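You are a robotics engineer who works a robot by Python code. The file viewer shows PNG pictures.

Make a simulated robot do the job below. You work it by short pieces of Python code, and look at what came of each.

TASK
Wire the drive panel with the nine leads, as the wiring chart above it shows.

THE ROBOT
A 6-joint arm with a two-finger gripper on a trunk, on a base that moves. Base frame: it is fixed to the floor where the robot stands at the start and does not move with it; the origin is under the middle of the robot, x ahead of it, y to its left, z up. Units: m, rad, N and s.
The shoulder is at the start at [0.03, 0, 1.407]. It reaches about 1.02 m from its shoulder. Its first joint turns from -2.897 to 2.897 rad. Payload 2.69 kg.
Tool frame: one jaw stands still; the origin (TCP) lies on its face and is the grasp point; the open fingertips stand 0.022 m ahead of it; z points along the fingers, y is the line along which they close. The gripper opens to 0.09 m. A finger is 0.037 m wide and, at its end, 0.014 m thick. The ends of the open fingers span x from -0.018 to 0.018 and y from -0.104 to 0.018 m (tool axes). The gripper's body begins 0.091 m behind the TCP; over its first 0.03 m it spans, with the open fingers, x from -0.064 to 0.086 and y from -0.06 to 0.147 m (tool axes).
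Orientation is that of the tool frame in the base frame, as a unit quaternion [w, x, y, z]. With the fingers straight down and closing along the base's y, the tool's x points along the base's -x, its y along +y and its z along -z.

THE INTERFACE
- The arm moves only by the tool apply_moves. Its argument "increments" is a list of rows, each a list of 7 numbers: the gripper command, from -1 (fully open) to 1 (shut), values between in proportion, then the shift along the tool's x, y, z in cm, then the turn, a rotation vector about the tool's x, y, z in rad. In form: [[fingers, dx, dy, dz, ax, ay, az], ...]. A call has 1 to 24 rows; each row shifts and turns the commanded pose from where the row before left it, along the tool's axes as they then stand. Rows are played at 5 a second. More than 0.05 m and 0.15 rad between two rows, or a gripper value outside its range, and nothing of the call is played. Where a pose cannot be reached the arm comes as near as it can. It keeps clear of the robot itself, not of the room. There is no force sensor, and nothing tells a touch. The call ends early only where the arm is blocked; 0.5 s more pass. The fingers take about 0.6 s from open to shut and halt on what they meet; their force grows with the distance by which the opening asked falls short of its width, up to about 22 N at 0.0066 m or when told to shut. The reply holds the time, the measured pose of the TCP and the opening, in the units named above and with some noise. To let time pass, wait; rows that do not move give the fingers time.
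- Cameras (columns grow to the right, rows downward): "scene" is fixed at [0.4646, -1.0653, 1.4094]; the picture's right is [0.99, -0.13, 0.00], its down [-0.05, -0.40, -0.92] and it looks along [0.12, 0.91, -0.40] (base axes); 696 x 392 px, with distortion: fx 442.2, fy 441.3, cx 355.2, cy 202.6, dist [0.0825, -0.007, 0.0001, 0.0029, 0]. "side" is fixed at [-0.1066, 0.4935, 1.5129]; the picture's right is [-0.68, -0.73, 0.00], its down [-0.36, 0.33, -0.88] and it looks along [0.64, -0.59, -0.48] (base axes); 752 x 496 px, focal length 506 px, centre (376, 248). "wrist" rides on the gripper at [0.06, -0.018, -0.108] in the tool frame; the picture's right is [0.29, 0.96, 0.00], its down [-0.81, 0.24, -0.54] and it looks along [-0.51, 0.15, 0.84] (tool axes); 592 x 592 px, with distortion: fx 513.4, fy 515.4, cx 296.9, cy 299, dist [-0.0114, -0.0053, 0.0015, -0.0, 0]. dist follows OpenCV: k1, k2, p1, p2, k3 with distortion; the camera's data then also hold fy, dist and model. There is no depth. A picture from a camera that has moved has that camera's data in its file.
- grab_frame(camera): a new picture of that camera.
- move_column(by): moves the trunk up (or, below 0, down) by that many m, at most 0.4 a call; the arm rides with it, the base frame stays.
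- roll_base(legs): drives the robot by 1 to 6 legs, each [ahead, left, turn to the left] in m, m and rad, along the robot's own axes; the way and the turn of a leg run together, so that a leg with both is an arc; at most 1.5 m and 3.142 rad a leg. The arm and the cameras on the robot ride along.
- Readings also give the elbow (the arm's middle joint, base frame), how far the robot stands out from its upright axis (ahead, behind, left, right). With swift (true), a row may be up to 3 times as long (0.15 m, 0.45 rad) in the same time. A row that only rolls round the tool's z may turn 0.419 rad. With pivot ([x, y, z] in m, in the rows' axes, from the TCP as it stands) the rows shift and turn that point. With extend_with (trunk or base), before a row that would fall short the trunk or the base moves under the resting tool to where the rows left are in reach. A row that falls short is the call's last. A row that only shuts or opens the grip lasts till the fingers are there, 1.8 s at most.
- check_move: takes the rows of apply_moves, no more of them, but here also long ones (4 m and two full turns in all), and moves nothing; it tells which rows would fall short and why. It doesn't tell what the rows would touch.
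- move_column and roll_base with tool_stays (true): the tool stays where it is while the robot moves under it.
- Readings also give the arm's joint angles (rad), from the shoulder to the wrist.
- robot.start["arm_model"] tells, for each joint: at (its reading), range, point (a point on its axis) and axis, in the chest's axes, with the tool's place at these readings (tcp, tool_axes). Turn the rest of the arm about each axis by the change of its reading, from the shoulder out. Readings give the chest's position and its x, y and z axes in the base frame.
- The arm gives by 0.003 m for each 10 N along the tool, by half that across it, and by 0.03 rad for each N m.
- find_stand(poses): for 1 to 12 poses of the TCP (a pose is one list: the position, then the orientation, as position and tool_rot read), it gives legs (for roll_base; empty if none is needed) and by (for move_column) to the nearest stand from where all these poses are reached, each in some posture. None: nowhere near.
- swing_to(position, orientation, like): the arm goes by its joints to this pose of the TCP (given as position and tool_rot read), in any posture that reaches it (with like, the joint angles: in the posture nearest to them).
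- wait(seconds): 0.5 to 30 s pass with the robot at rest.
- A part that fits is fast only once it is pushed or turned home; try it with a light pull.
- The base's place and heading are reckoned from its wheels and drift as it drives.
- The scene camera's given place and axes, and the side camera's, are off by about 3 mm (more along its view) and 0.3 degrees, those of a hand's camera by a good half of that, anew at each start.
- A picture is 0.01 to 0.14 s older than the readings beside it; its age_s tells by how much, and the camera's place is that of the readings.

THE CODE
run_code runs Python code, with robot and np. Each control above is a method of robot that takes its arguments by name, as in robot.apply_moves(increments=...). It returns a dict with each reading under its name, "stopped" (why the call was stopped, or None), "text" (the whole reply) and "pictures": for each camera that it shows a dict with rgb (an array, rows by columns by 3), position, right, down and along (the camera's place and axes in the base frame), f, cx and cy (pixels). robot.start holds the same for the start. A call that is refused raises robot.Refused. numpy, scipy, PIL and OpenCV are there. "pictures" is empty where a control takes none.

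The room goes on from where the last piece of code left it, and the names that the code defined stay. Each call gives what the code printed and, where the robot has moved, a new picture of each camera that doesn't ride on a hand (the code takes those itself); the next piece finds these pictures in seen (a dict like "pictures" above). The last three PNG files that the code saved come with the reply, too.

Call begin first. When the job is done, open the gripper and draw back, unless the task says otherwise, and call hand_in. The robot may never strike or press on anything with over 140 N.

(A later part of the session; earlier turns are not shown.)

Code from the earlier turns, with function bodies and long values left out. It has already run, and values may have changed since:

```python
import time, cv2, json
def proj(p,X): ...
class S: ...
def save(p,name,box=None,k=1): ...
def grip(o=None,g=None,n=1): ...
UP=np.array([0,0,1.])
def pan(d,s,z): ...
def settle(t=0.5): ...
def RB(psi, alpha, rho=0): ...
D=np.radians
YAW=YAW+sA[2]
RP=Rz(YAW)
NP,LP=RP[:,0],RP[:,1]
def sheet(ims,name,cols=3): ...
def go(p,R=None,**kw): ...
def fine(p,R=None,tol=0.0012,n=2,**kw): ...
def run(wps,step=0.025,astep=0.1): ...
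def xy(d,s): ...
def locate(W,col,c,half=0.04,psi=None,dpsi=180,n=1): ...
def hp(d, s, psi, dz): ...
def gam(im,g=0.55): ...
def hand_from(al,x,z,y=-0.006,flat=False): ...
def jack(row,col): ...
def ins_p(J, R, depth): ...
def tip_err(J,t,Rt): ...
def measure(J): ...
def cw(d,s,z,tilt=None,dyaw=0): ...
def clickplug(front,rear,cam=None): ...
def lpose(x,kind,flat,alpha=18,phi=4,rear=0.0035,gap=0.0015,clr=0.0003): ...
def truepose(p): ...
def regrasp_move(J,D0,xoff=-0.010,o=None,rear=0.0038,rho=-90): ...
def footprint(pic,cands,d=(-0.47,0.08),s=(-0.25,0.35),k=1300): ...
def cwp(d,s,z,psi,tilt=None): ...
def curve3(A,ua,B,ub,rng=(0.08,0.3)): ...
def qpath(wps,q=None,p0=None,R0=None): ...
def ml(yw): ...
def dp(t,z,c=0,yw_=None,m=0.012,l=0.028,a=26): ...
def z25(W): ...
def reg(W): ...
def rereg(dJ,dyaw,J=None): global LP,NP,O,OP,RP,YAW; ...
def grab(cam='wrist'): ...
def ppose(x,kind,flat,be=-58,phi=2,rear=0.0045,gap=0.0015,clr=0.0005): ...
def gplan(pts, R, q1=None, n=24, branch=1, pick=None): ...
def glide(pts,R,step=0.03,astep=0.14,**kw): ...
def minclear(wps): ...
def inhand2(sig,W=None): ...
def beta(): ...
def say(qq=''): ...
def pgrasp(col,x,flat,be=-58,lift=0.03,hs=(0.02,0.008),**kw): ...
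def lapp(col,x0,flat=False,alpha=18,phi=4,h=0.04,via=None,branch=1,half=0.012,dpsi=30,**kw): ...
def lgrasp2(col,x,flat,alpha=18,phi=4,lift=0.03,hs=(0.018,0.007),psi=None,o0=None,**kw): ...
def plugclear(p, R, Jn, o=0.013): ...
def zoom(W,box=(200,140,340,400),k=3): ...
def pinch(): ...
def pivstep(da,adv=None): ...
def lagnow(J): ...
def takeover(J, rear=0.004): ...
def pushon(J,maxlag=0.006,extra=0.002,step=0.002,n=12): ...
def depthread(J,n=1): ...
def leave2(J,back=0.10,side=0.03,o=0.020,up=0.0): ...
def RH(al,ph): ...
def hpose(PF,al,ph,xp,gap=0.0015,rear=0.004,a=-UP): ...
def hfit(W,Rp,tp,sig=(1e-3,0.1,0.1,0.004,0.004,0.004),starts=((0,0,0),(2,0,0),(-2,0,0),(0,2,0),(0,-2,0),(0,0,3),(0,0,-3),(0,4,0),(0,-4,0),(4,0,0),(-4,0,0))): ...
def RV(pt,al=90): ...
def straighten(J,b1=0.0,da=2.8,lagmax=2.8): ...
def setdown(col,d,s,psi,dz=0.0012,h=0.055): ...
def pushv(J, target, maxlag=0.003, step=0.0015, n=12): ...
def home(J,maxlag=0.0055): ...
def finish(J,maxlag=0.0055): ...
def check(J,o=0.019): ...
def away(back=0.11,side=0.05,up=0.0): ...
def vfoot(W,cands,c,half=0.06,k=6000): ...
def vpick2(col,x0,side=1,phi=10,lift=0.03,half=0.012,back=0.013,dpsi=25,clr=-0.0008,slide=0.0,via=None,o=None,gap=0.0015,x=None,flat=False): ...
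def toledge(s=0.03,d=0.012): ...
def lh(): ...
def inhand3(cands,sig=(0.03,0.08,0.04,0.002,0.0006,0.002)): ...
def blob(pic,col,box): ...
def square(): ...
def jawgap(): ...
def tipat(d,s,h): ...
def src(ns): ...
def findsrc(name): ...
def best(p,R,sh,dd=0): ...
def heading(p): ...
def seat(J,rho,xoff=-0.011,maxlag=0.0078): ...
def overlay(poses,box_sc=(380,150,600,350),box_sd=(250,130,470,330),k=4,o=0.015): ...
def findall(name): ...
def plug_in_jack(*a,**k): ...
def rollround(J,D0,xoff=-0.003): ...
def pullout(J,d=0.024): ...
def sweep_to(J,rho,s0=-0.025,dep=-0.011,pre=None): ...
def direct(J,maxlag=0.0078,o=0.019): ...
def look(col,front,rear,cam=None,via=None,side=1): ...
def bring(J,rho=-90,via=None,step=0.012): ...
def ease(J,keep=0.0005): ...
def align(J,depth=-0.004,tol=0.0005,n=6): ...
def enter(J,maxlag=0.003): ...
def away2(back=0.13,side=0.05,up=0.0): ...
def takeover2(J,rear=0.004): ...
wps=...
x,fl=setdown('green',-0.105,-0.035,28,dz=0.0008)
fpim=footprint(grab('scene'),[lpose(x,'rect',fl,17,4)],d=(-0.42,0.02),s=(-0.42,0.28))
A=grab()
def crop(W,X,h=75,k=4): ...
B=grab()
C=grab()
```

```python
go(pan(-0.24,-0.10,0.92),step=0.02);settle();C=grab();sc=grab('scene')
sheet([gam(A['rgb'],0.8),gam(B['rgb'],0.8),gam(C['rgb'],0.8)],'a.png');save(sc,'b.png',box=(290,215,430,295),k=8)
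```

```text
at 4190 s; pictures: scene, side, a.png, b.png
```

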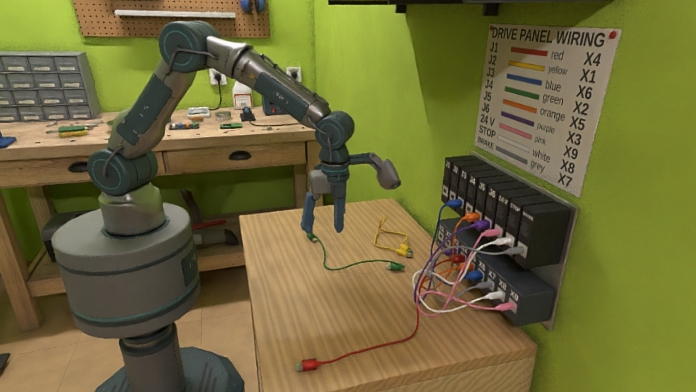

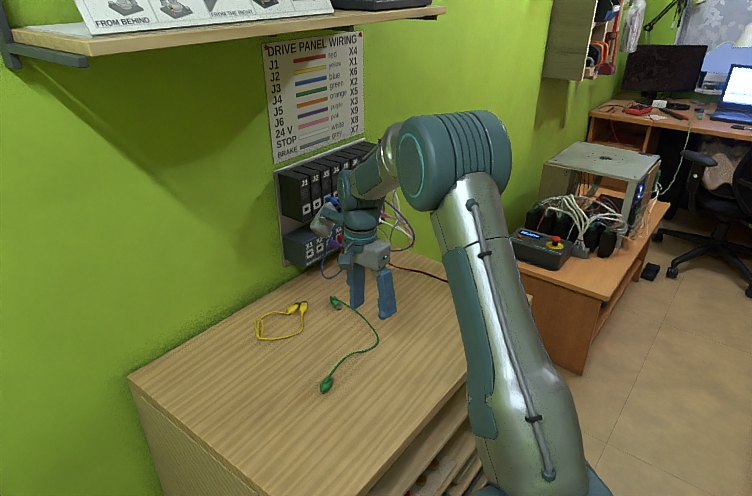

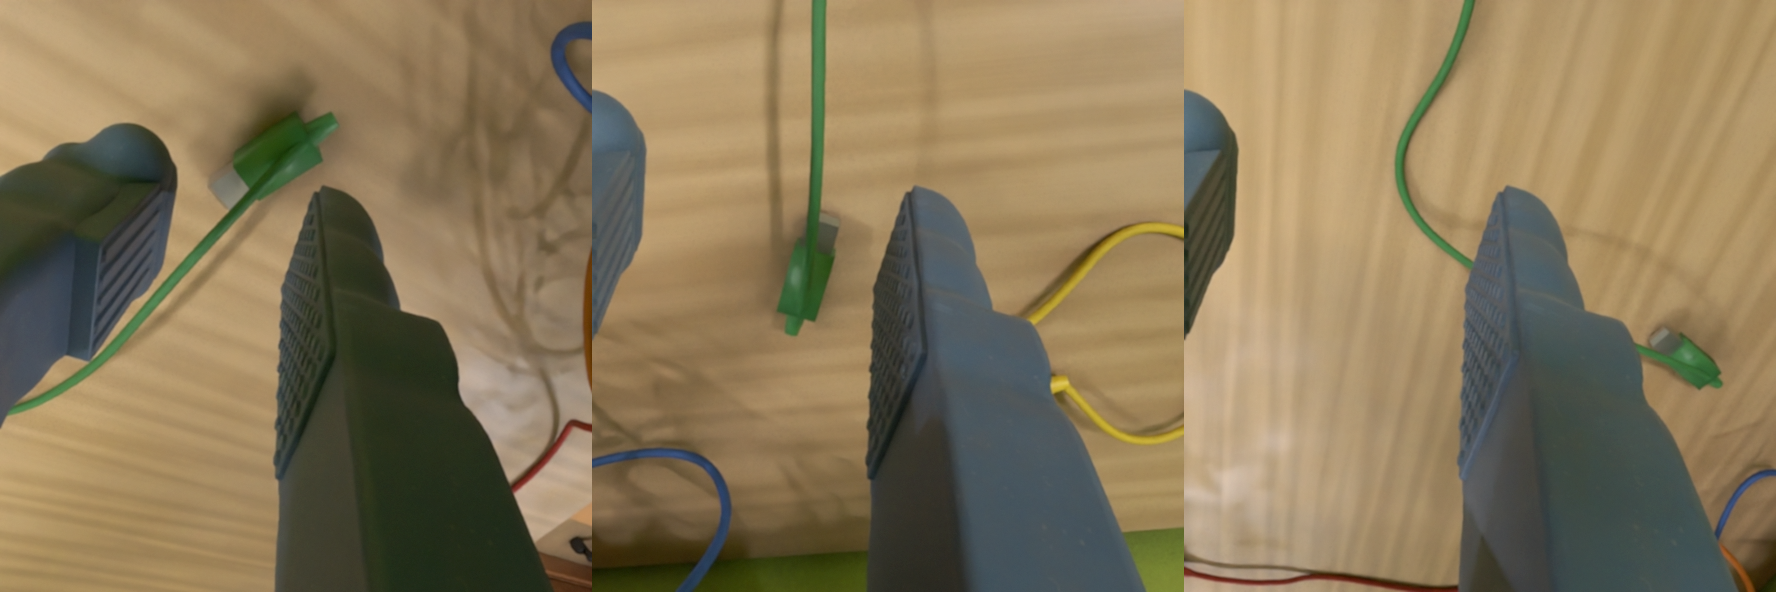

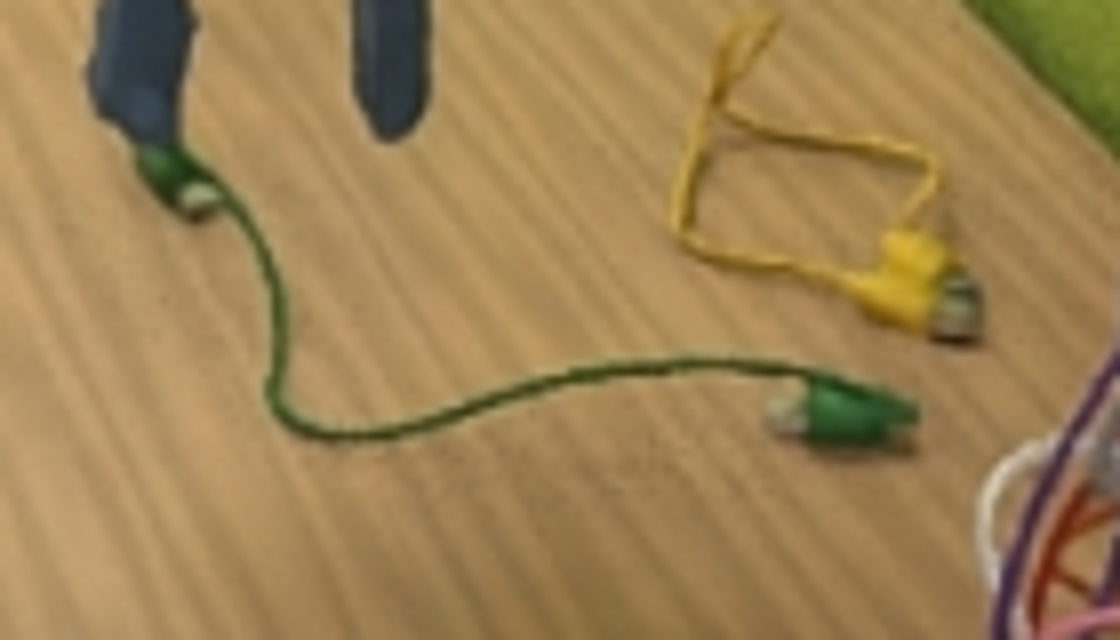

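```python
ub=np.array([(880,400),(810,376),(720,360),(620,370),(540,388),(470,412),(400,433),(330,436),(280,410)])/8+[290,215]-0.44
ua=[(262,183),(235,213),(200,250),(165,290),(130,330),(90,368),(50,395),(15,410)]
X=curve3(A,ua,sc,ub,rng=(0.1,0.3))
print();X2=curve3(B,[(222,235),(225,180),(226,120),(227,60),(227,5)],sc,ub,rng=(0.1,0.3))
```

```text
(262, 183) [-0.1111 -0.0296  0.8196] 0.1
(235, 213) [-0.1231 -0.0329  0.8238] 0.2
(200, 250) [-0.139  -0.0371  0.8274] 0.1
(165, 290) [-0.1576 -0.0402  0.8288] 0.1
(130, 330) [-0.1791 -0.0431  0.8281] 0.1
(90, 368) [-0.2066 -0.0474  0.823 ] 0.0
(50, 395) [-0.2371 -0.0539  0.8128] 0.1
(15, 410) [-0.2578 -0.0629  0.8071] 0.1

(222, 235) [-0.1278 -0.0344  0.8251] 0.3
(225, 180) [-0.1467 -0.0383  0.8292] 0.2
(226, 120) [-0.164  -0.0408  0.8291] 0.3
(227, 60) [-0.1796 -0.0431  0.8283] 0.2
(227, 5) [-0.193  -0.0446  0.8263] 0.1
at 4190 s; pictures: none, as the robot has not moved
```

```python
P=pan(-0.160,-0.0403,0.829);R=RB(D(3),D(90),0);pg=P-R@[0,-0.0045,0.0015]
grip(0.016);glide([pan(-0.2,-0.06,0.92),pg+[0,0,0.05]],R);print(fine(pg+[0,0,0.02],R,n=1),fine(pg,R,n=1,step=0.006));A=grab();print(grip(g=1,n=2));B=grab()
go(S.cp+[0,0,0.09]+NP*0.02,step=0.008);settle(1.5);C=grab();sc=grab('scene')
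sheet([A['rgb'],B['rgb'],C['rgb']],'a.png');save(sc,'b.png',box=(300,190,440,295),k=7)
```

```text
[ 0.0003 -2.1246  0.8   ] [-0.0997 -1.1246  0.5   ]
0.0035
at 4207 s; pictures: scene, side, a.png, b.png
```

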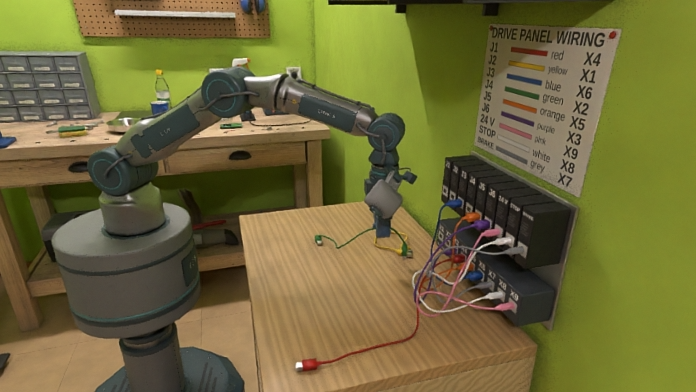

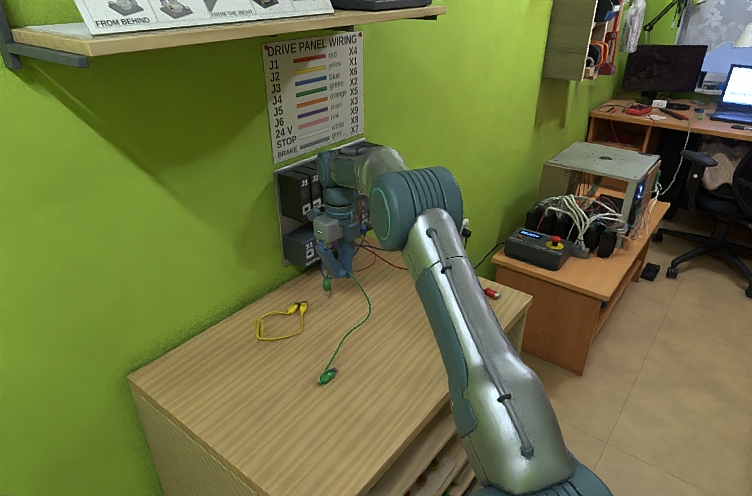

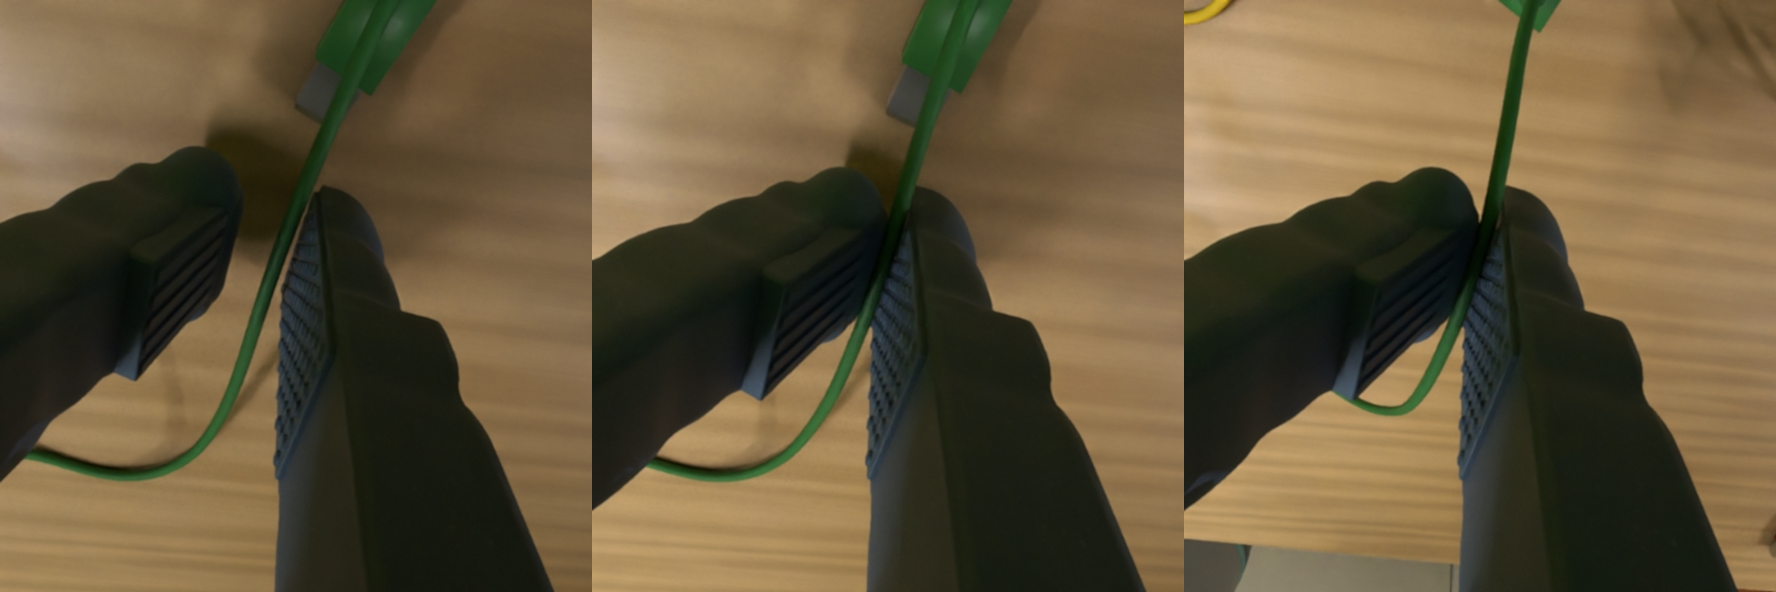

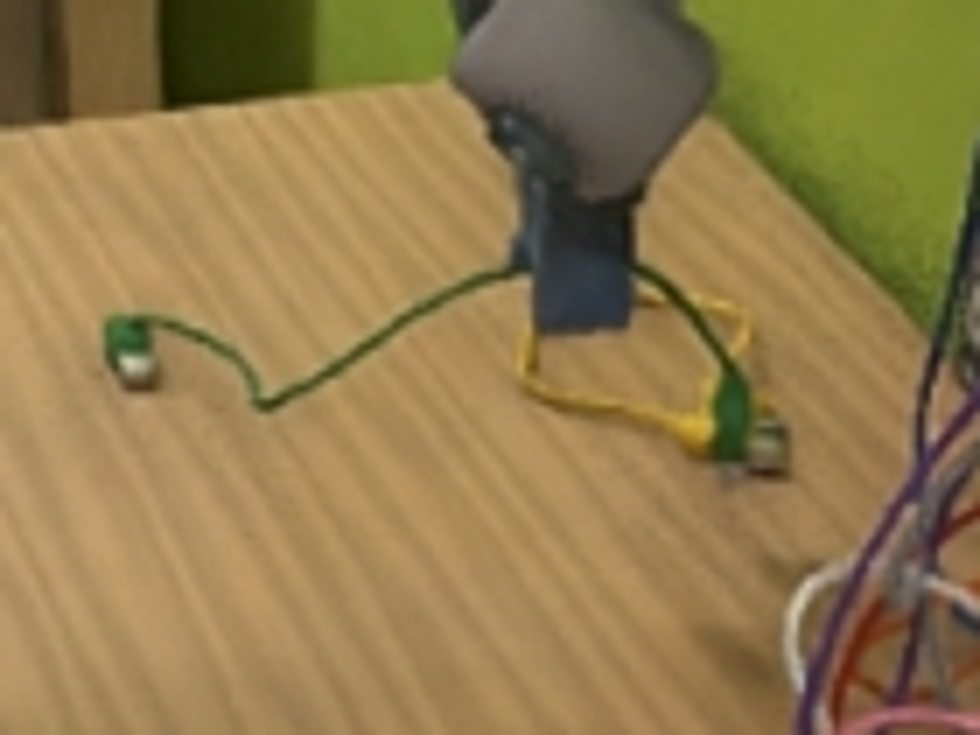

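```python
c=S.cp.copy();R=S.cR
wps=[(c+NP*0.02-UP*0.02,R),(c+NP*0.015-UP*0.04,R),(c-NP*0.015-UP*0.055,R),(c-NP*0.045-UP*0.08,R),(c-NP*0.06-UP*0.092,R)];print(minclear(wps));run(wps,step=0.006);settle();sc=grab('scene')
grip(0.014,n=3);go(S.cp+S.cR[:,1]*0.003+UP*0.05,step=0.01);go(S.cp+NP*0.06,step=0.015);settle();W=grab()
x,fl,im=locate(W,'green',xy(-0.13,-0.035),0.04,D(5),60)[0];sheet([im,W['rgb'],cv2.resize(sc['rgb'][215:295,310:430],None,fx=6,fy=6,interpolation=cv2.INTER_CUBIC)],'a.png',cols=2)
```

```text
(np.float64(0.007), 'table')
green score 1.14 ds [-0.0903 -0.0278] psi 6.7 flat [(58, 0.42), (120, 0.83)]
at 4219 s; pictures: scene, side, a.png
```

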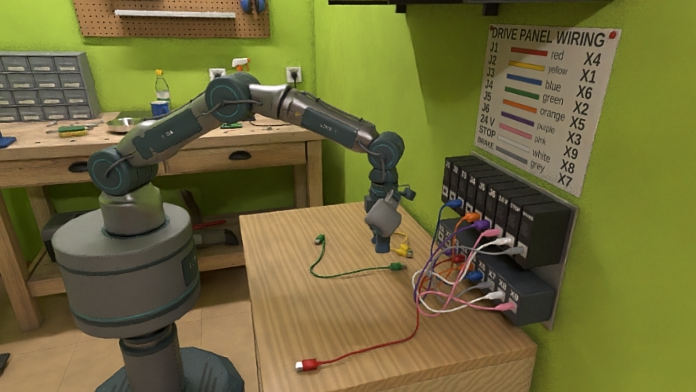

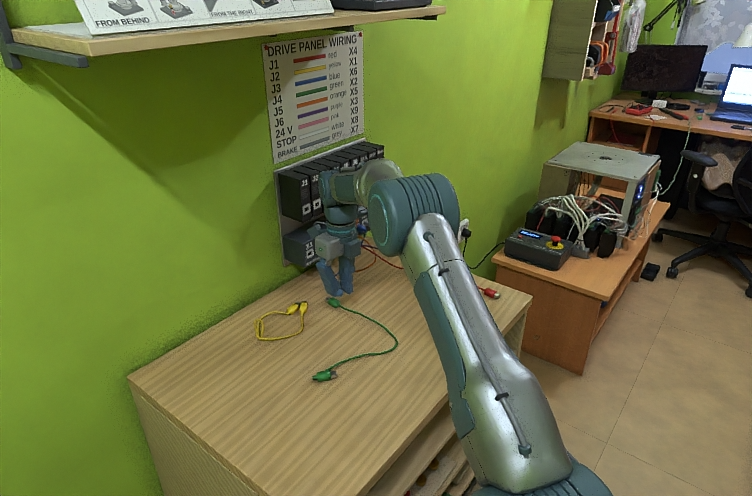

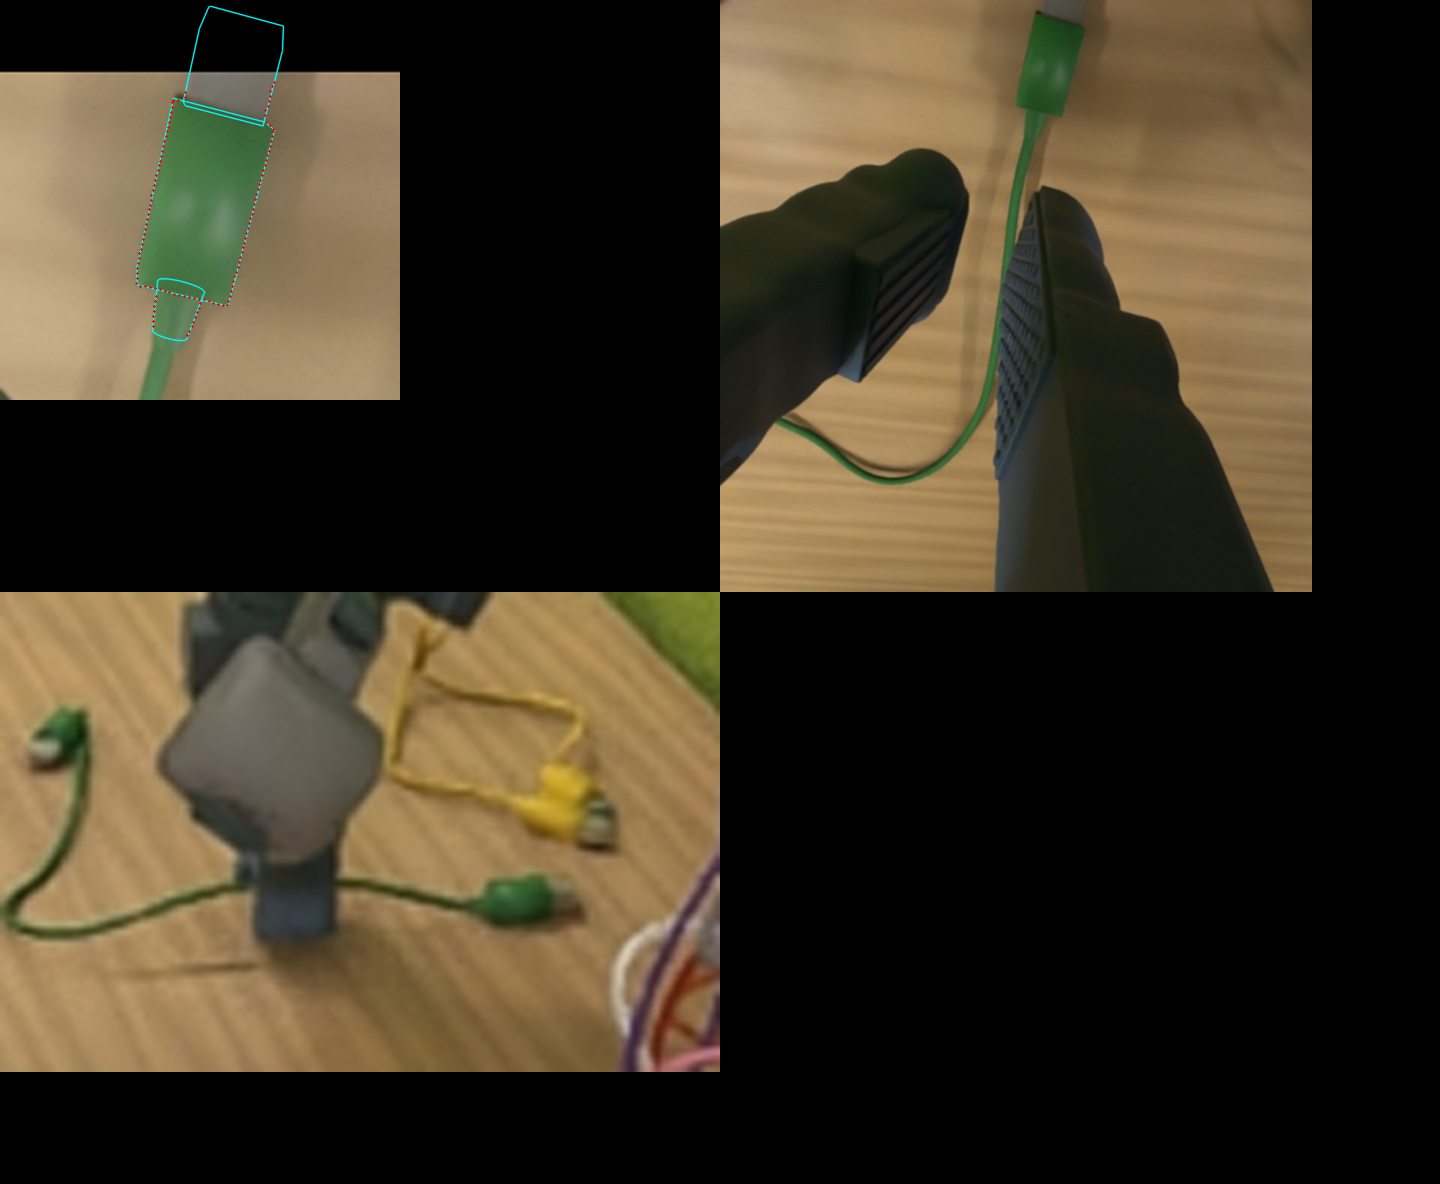

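```python
x,fl=lapp('green',x,True,alpha=17,phi=4,via=[pan(-0.22,-0.05,1.0)])
lgrasp2('green',x,True,17,4,lift=0.03,hs=(0.018,0.007),rear=0.003,gap=0.001);square();
```

```text
green score 1.25 ds [-0.0904 -0.0271] psi 6.2 flat [(45, 0.37), (98, 0.79)]
clearances [ 9. 21.  3.  5.]
 h 0.018 (119, 0.8) moved 0.1 psi 6.7
 h 0.007 (98, 0.65) moved 1.0 psi 6.4
 refit (98, 0.65) need [ 0.8  1.8 -6.3] psi 6.4
 refit (87, 0.67) need [-0.7 -0.7 -0.3] psi 6.3
expected [-10.5  -7.   26.1] alpha 17.2
opening 0.0139 0.0139 q [0.56 0.87 0.   1.77 2.31 0.9  0.31]
in hand (67, 0.97) [-11.   -7.9  26.7] alpha 16.3 side -1.6 roll 4.0 open 0.0139
maxdepth 9.5
in hand (64, 0.9) [-11.1  -7.8  26.9] alpha 16.2 side -1.1 roll 2.0 open 0.0139
at 4238 s; pictures: scene, side, a.png
```

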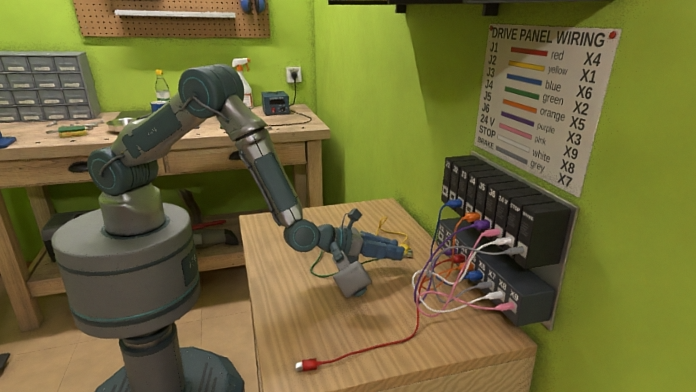

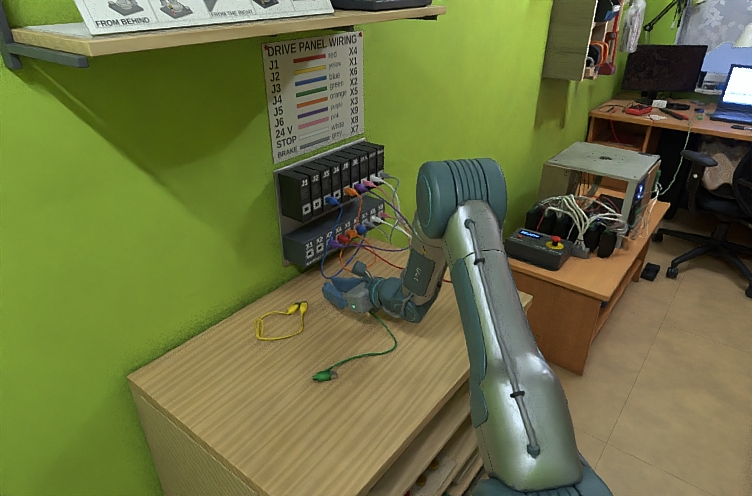

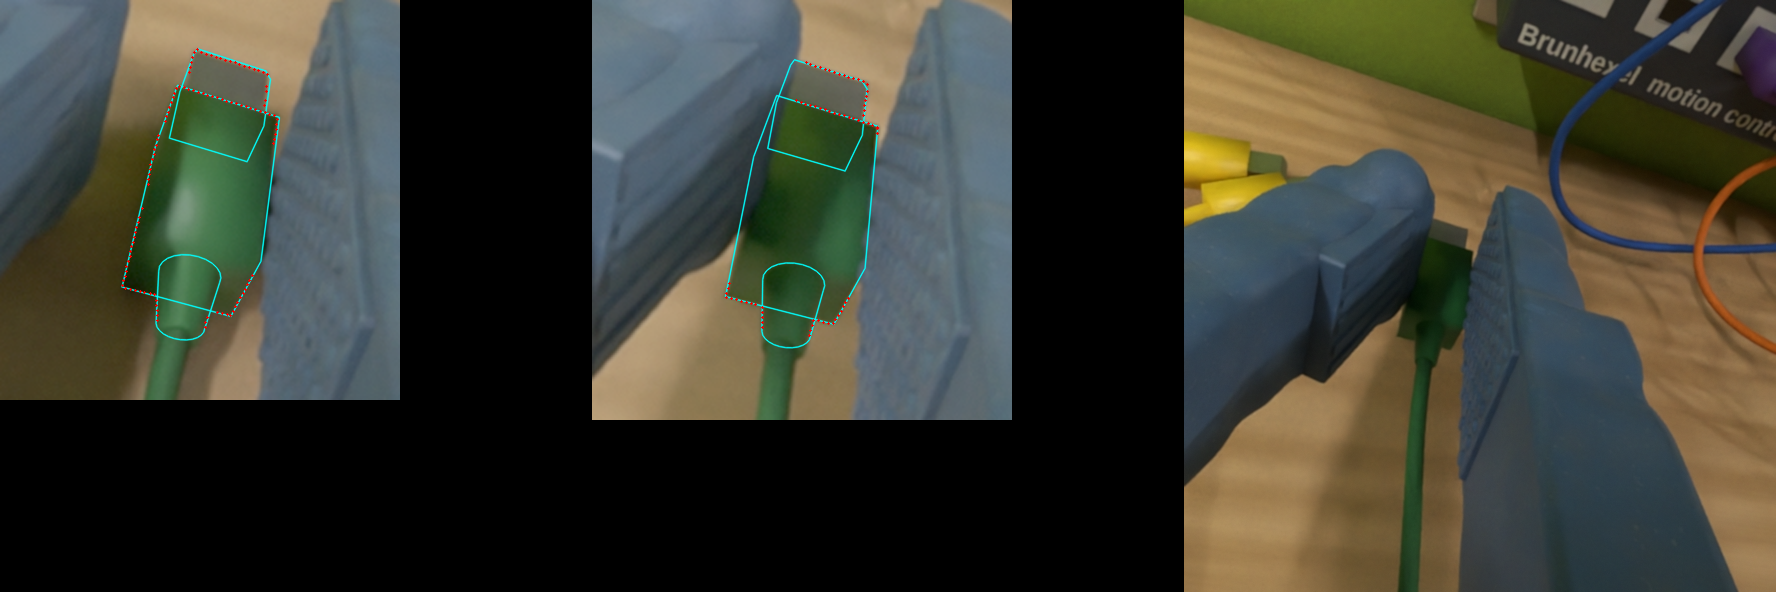

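```python
J=jack(1,4)
bring(J,0,via=lambda R:[(pan(-0.15,-0.05,0.92),R),(pan(-0.15,-0.02,1.04),R),(pan(-0.12,0.09,1.07),R),(ins_p(J,R,-0.045)+UP*0.02,R)])
sd=grab('side');save(sd,'b.png',box=(300,165,400,235),k=10)
```

```text
in hand (52, 0.73) [-10.9  -7.7  26.7] alpha 16.4 side -1.0 roll 2.9 open 0.0139
maxdepth 9.3 q [0.68 0.88 0.   1.15 1.63 0.78 1.16]
tip (in,left,up) mm [-23.57  -0.28  -3.49] axis yaw -0.3 pitch -0.1 n 131 read [-23.6  -1.6  -3.3]
at 4248 s; pictures: scene, side, a.png, b.png
```

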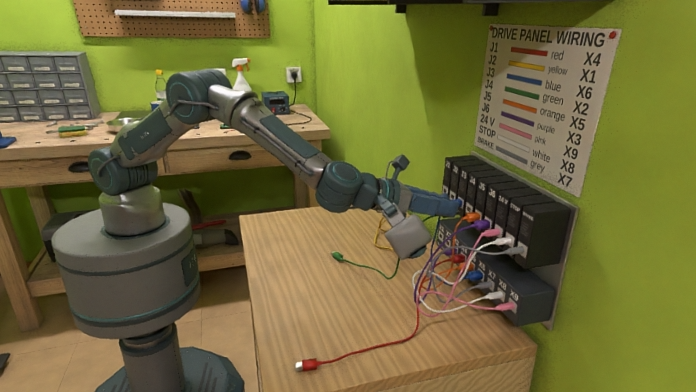

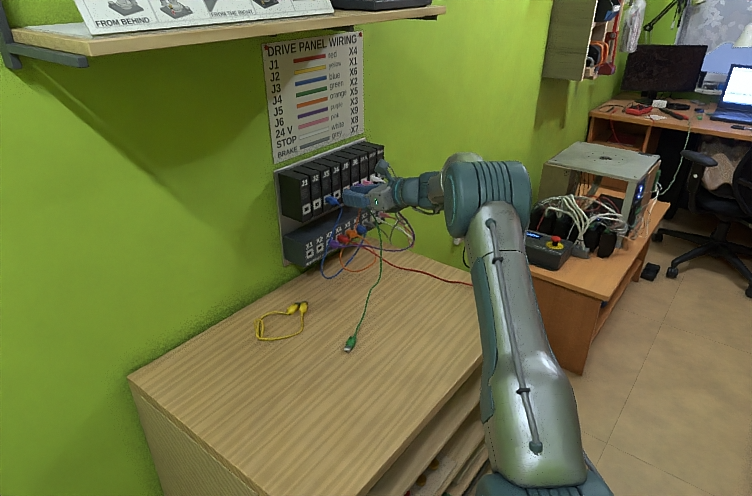

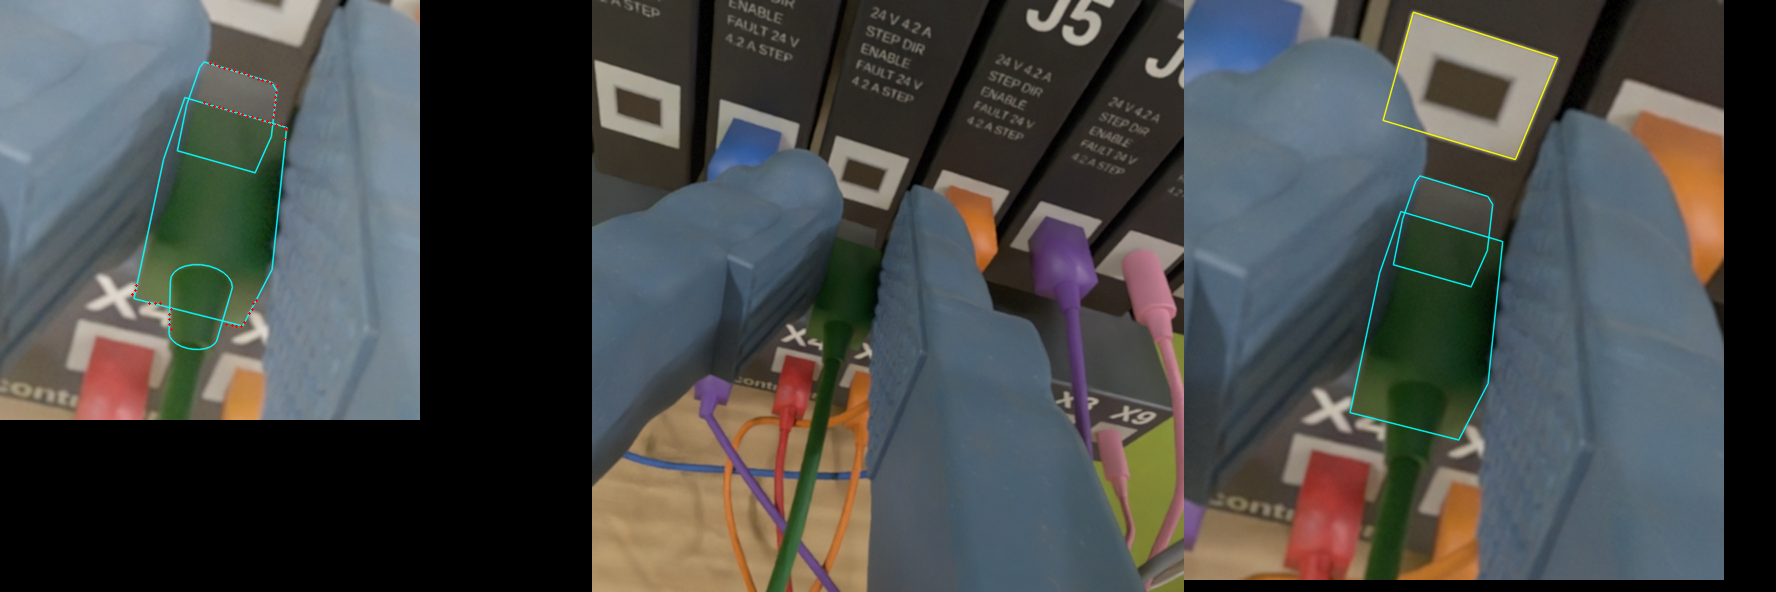

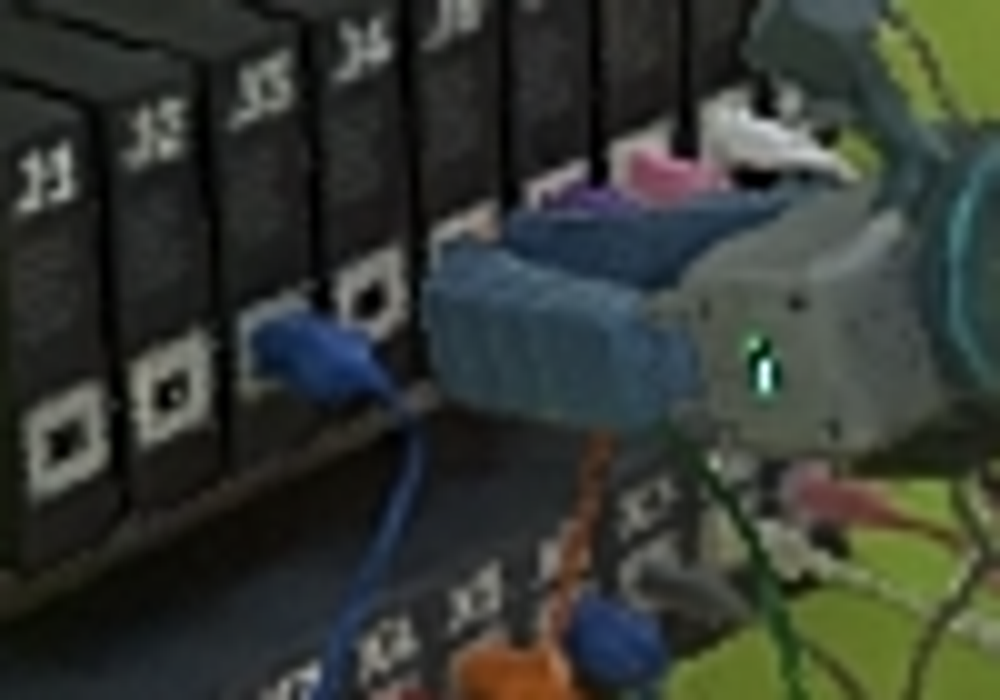

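```python
e=enter(J);sd=grab('side');sheet([cv2.resize(sd['rgb'][165:235,300:400],None,fx=8,fy=8,interpolation=cv2.INTER_CUBIC),gam(S.W['rgb'],0.7)],'b.png')
```

```text
tip (in,left,up) mm [-5.23 -2.55  1.37] axis yaw -0.3 pitch -0.0 n 92 read [-7.6 -4.8  2.2]
tip (in,left,up) mm [-3.03  0.19 -0.53] axis yaw -0.2 pitch -0.0 n 94 read [-3.1 -1.5  0.7]
tip (in,left,up) mm [-3.01  0.21 -0.54] axis yaw -0.3 pitch -0.0 n 88 read [-3.1 -1.5  0.7]
-1.4(0.6 -0.4) lag 3.3 | 0.4(1.1 -0.2) lag 3.0 | 1.8(0.6 -1.1) lag 3.0 | 2.8(0.5 -0.7) lag 3.6 | 3.4(0.3 -0.6) lag 4.6 | 4.4(0.4 -0.6) lag 5.0 | 6.7(0.3 -0.6) lag 4.3 | 7.3(0.2 -0.6) lag 5.3 open 0.0139
target 7.5 jaw gap 1.9
at 4260 s; pictures: scene, side, a.png, b.png
```

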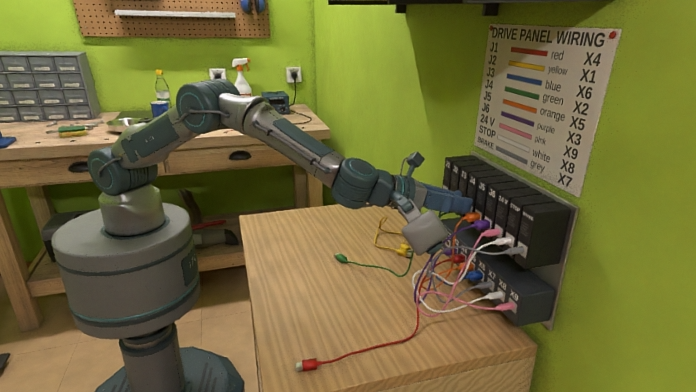

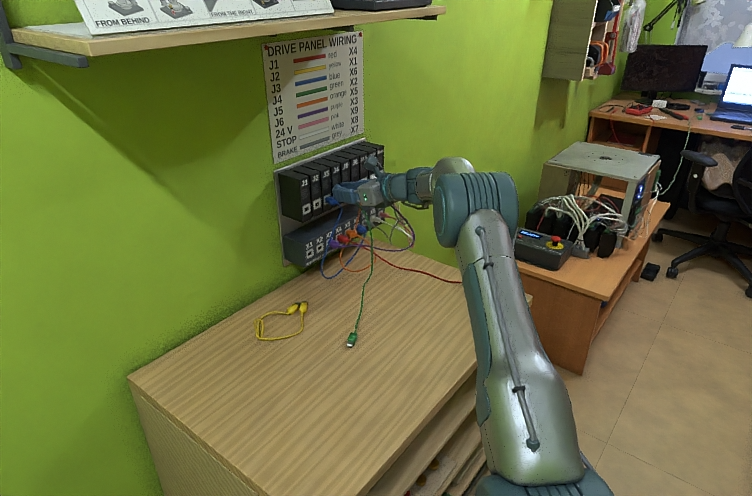

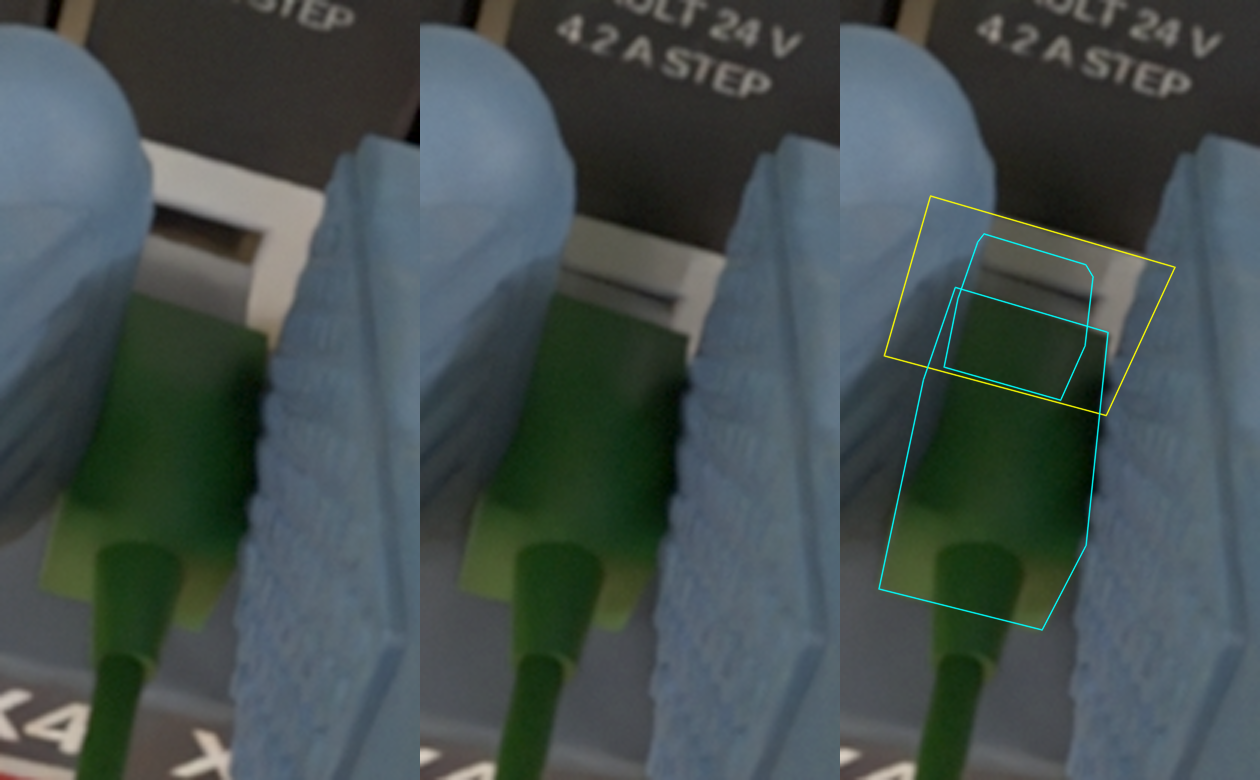

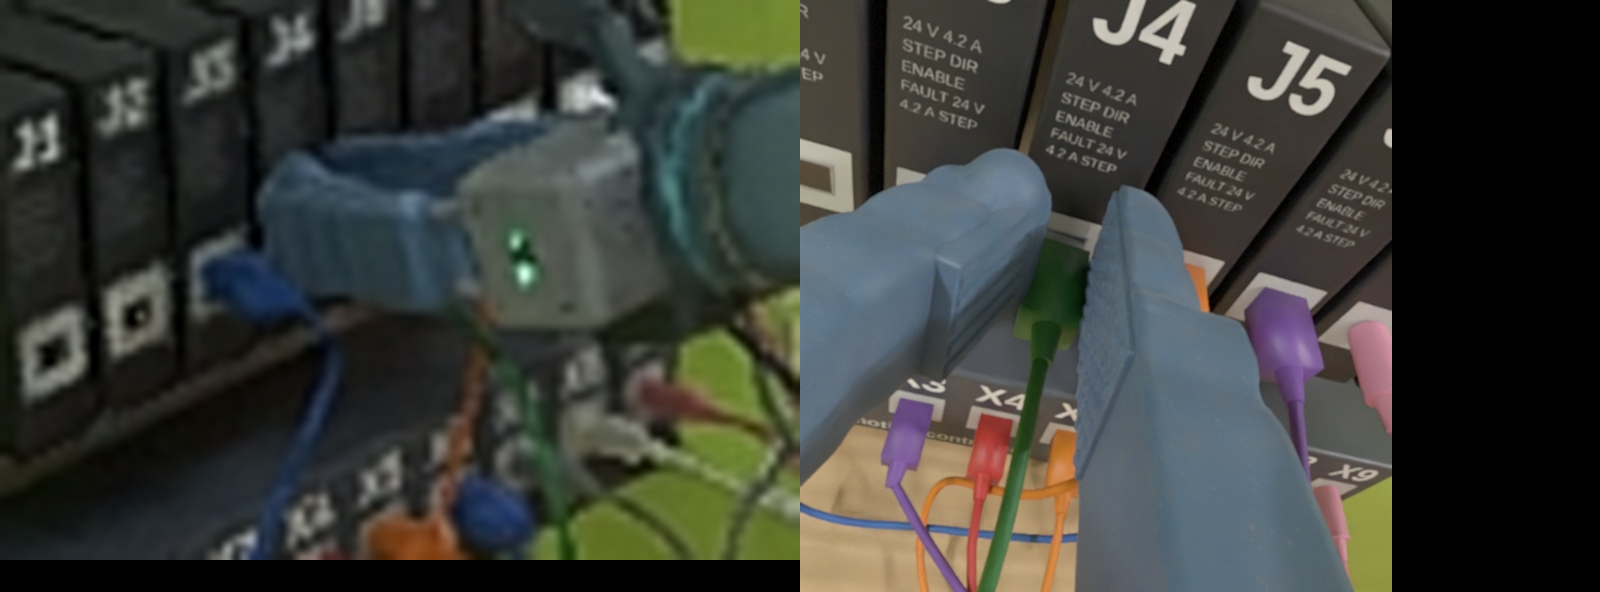

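```python
def rollback(J,D0,xoff=-0.002,back=0.031):
    b0=beta();ease(J,0.0015);go(S.cp-NP*0.0025,step=0.002);grip(0.0180,n=3);go(S.cp+S.cR[:,1]*0.001,step=0.002);go(S.cp-NP*back,step=0.004);settle()
    W=grab();t,Rt,info=truepose(W);off=S.cp-t;ims=[zoom(W,k=1.6)];grip(0.028,n=2)
    c=J-NP*(0.039-D0-0.0036+0.003+back)+off*[0,0,1]-UP*0.002;wps=[]
    for a in np.linspace(0,-90,10):
        R=RB(YAW,D(np.interp(-a,[0,50],[b0,0])),D(a));wps.append((c+R@[np.interp(-a,[0,90],[0.014,-xoff]),0.0135,0],R))
    print(minclear(wps));run(wps,step=0.004,astep=0.08);settle()
    S.Rh,S.th=hand_from(0,xoff*1000,25.4,-0.0061,False);S.flat=False;e=measure(J);sheet(ims+[gam(S.W['rgb'],0.7)],'a.png');return e
D0=0.0072;e=rollback(J,D0)
```

```text
side load [0.  3.5 1.4]
(np.float64(0.032), 'upper')
tip (in,left,up) mm [-26.41  -1.52   5.3 ] axis yaw -0.3 pitch 0.0 n 89 read [-27.5  -2.4   6.6]
at 4275 s; pictures: scene, side, a.png
```

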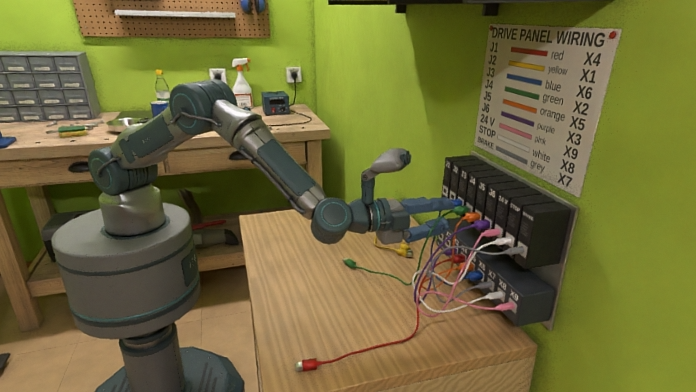

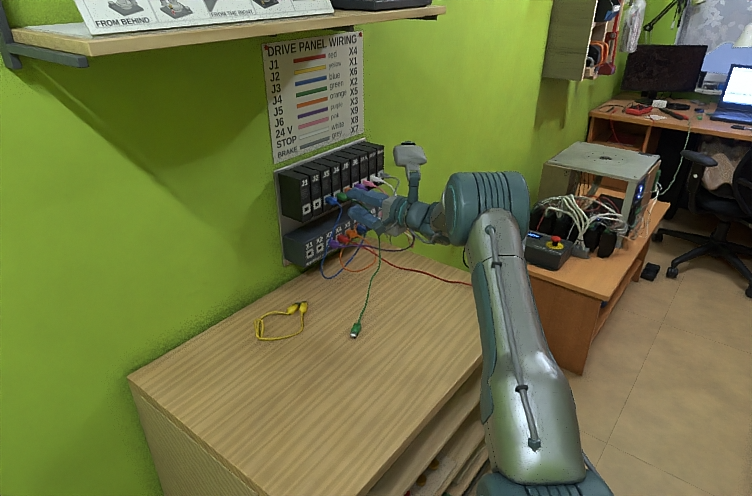

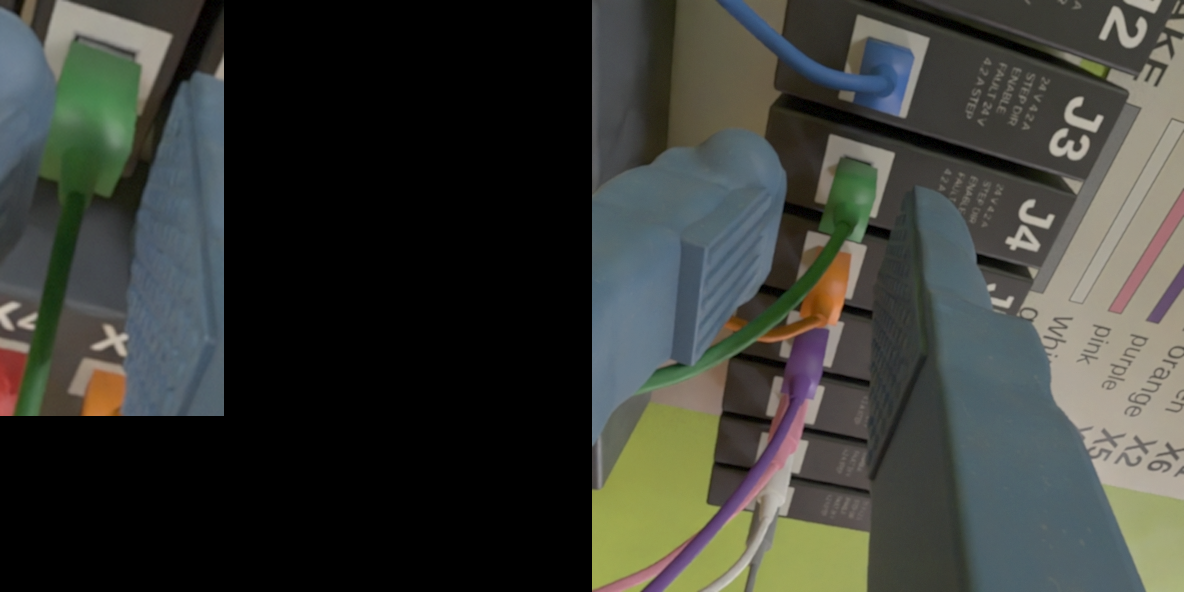

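```python
def comeback(J,D0,xoff):
    S.pen=0.012;grip(0.024,n=2);e=tip_err(J,S.t,S.Rt);go(S.cp-RP@(e*[0,1,1])+UP*0.004,step=0.004);go(S.cp+NP*(D0-0.001-e[0]),step=0.004);e=measure(J)
    regrasp_move(J,D0,xoff=xoff,rho=-90,o=0.0185);dep,R_,t_,im=plug_in_jack(S.W,S.t,S.Rt,J,D0,starts=[(0,0,0),(0,3,0),(0,0,-1.5),(0,3,1.5)]);sheet([gam(im,0.7),gam(S.W['rgb'],0.7)],'b.png');return dep
dep=comeback(J,D0,-0.004)
if 0.004<dep<0.011: pullout(J,0.03)
```

```text
tip (in,left,up) mm [ 6.72 -1.13  3.9 ] axis yaw -0.3 pitch -0.1 n 90 read [ 5.5 -3.6  3.6]
tip (in,left,up) mm [6.3  0.33 0.51] axis yaw -0.2 pitch -0.2 n 81 read [ 4.6 -1.2  0.2]
plug in jack (66, 0.79) depth 7.8 yaw 1.7 pitch 1.1 in tool [-4.2 -7.5 26.7] beta 1.9 side 1.3
opening 0.0118 pinch x -5.0 shift 0.6
in hand (35, 0.9) [-4.6 -6.5 25.4] alpha 0.2 side -1.0 roll 0.4 open 0.0118
maxdepth 16.4
tip (in,left,up) mm [-23.23  -0.13   0.91] axis yaw -0.1 pitch -1.2 n 66 read [-24.6  -1.8   1.4]
at 4287 s; pictures: scene, side, b.png, a.png
```

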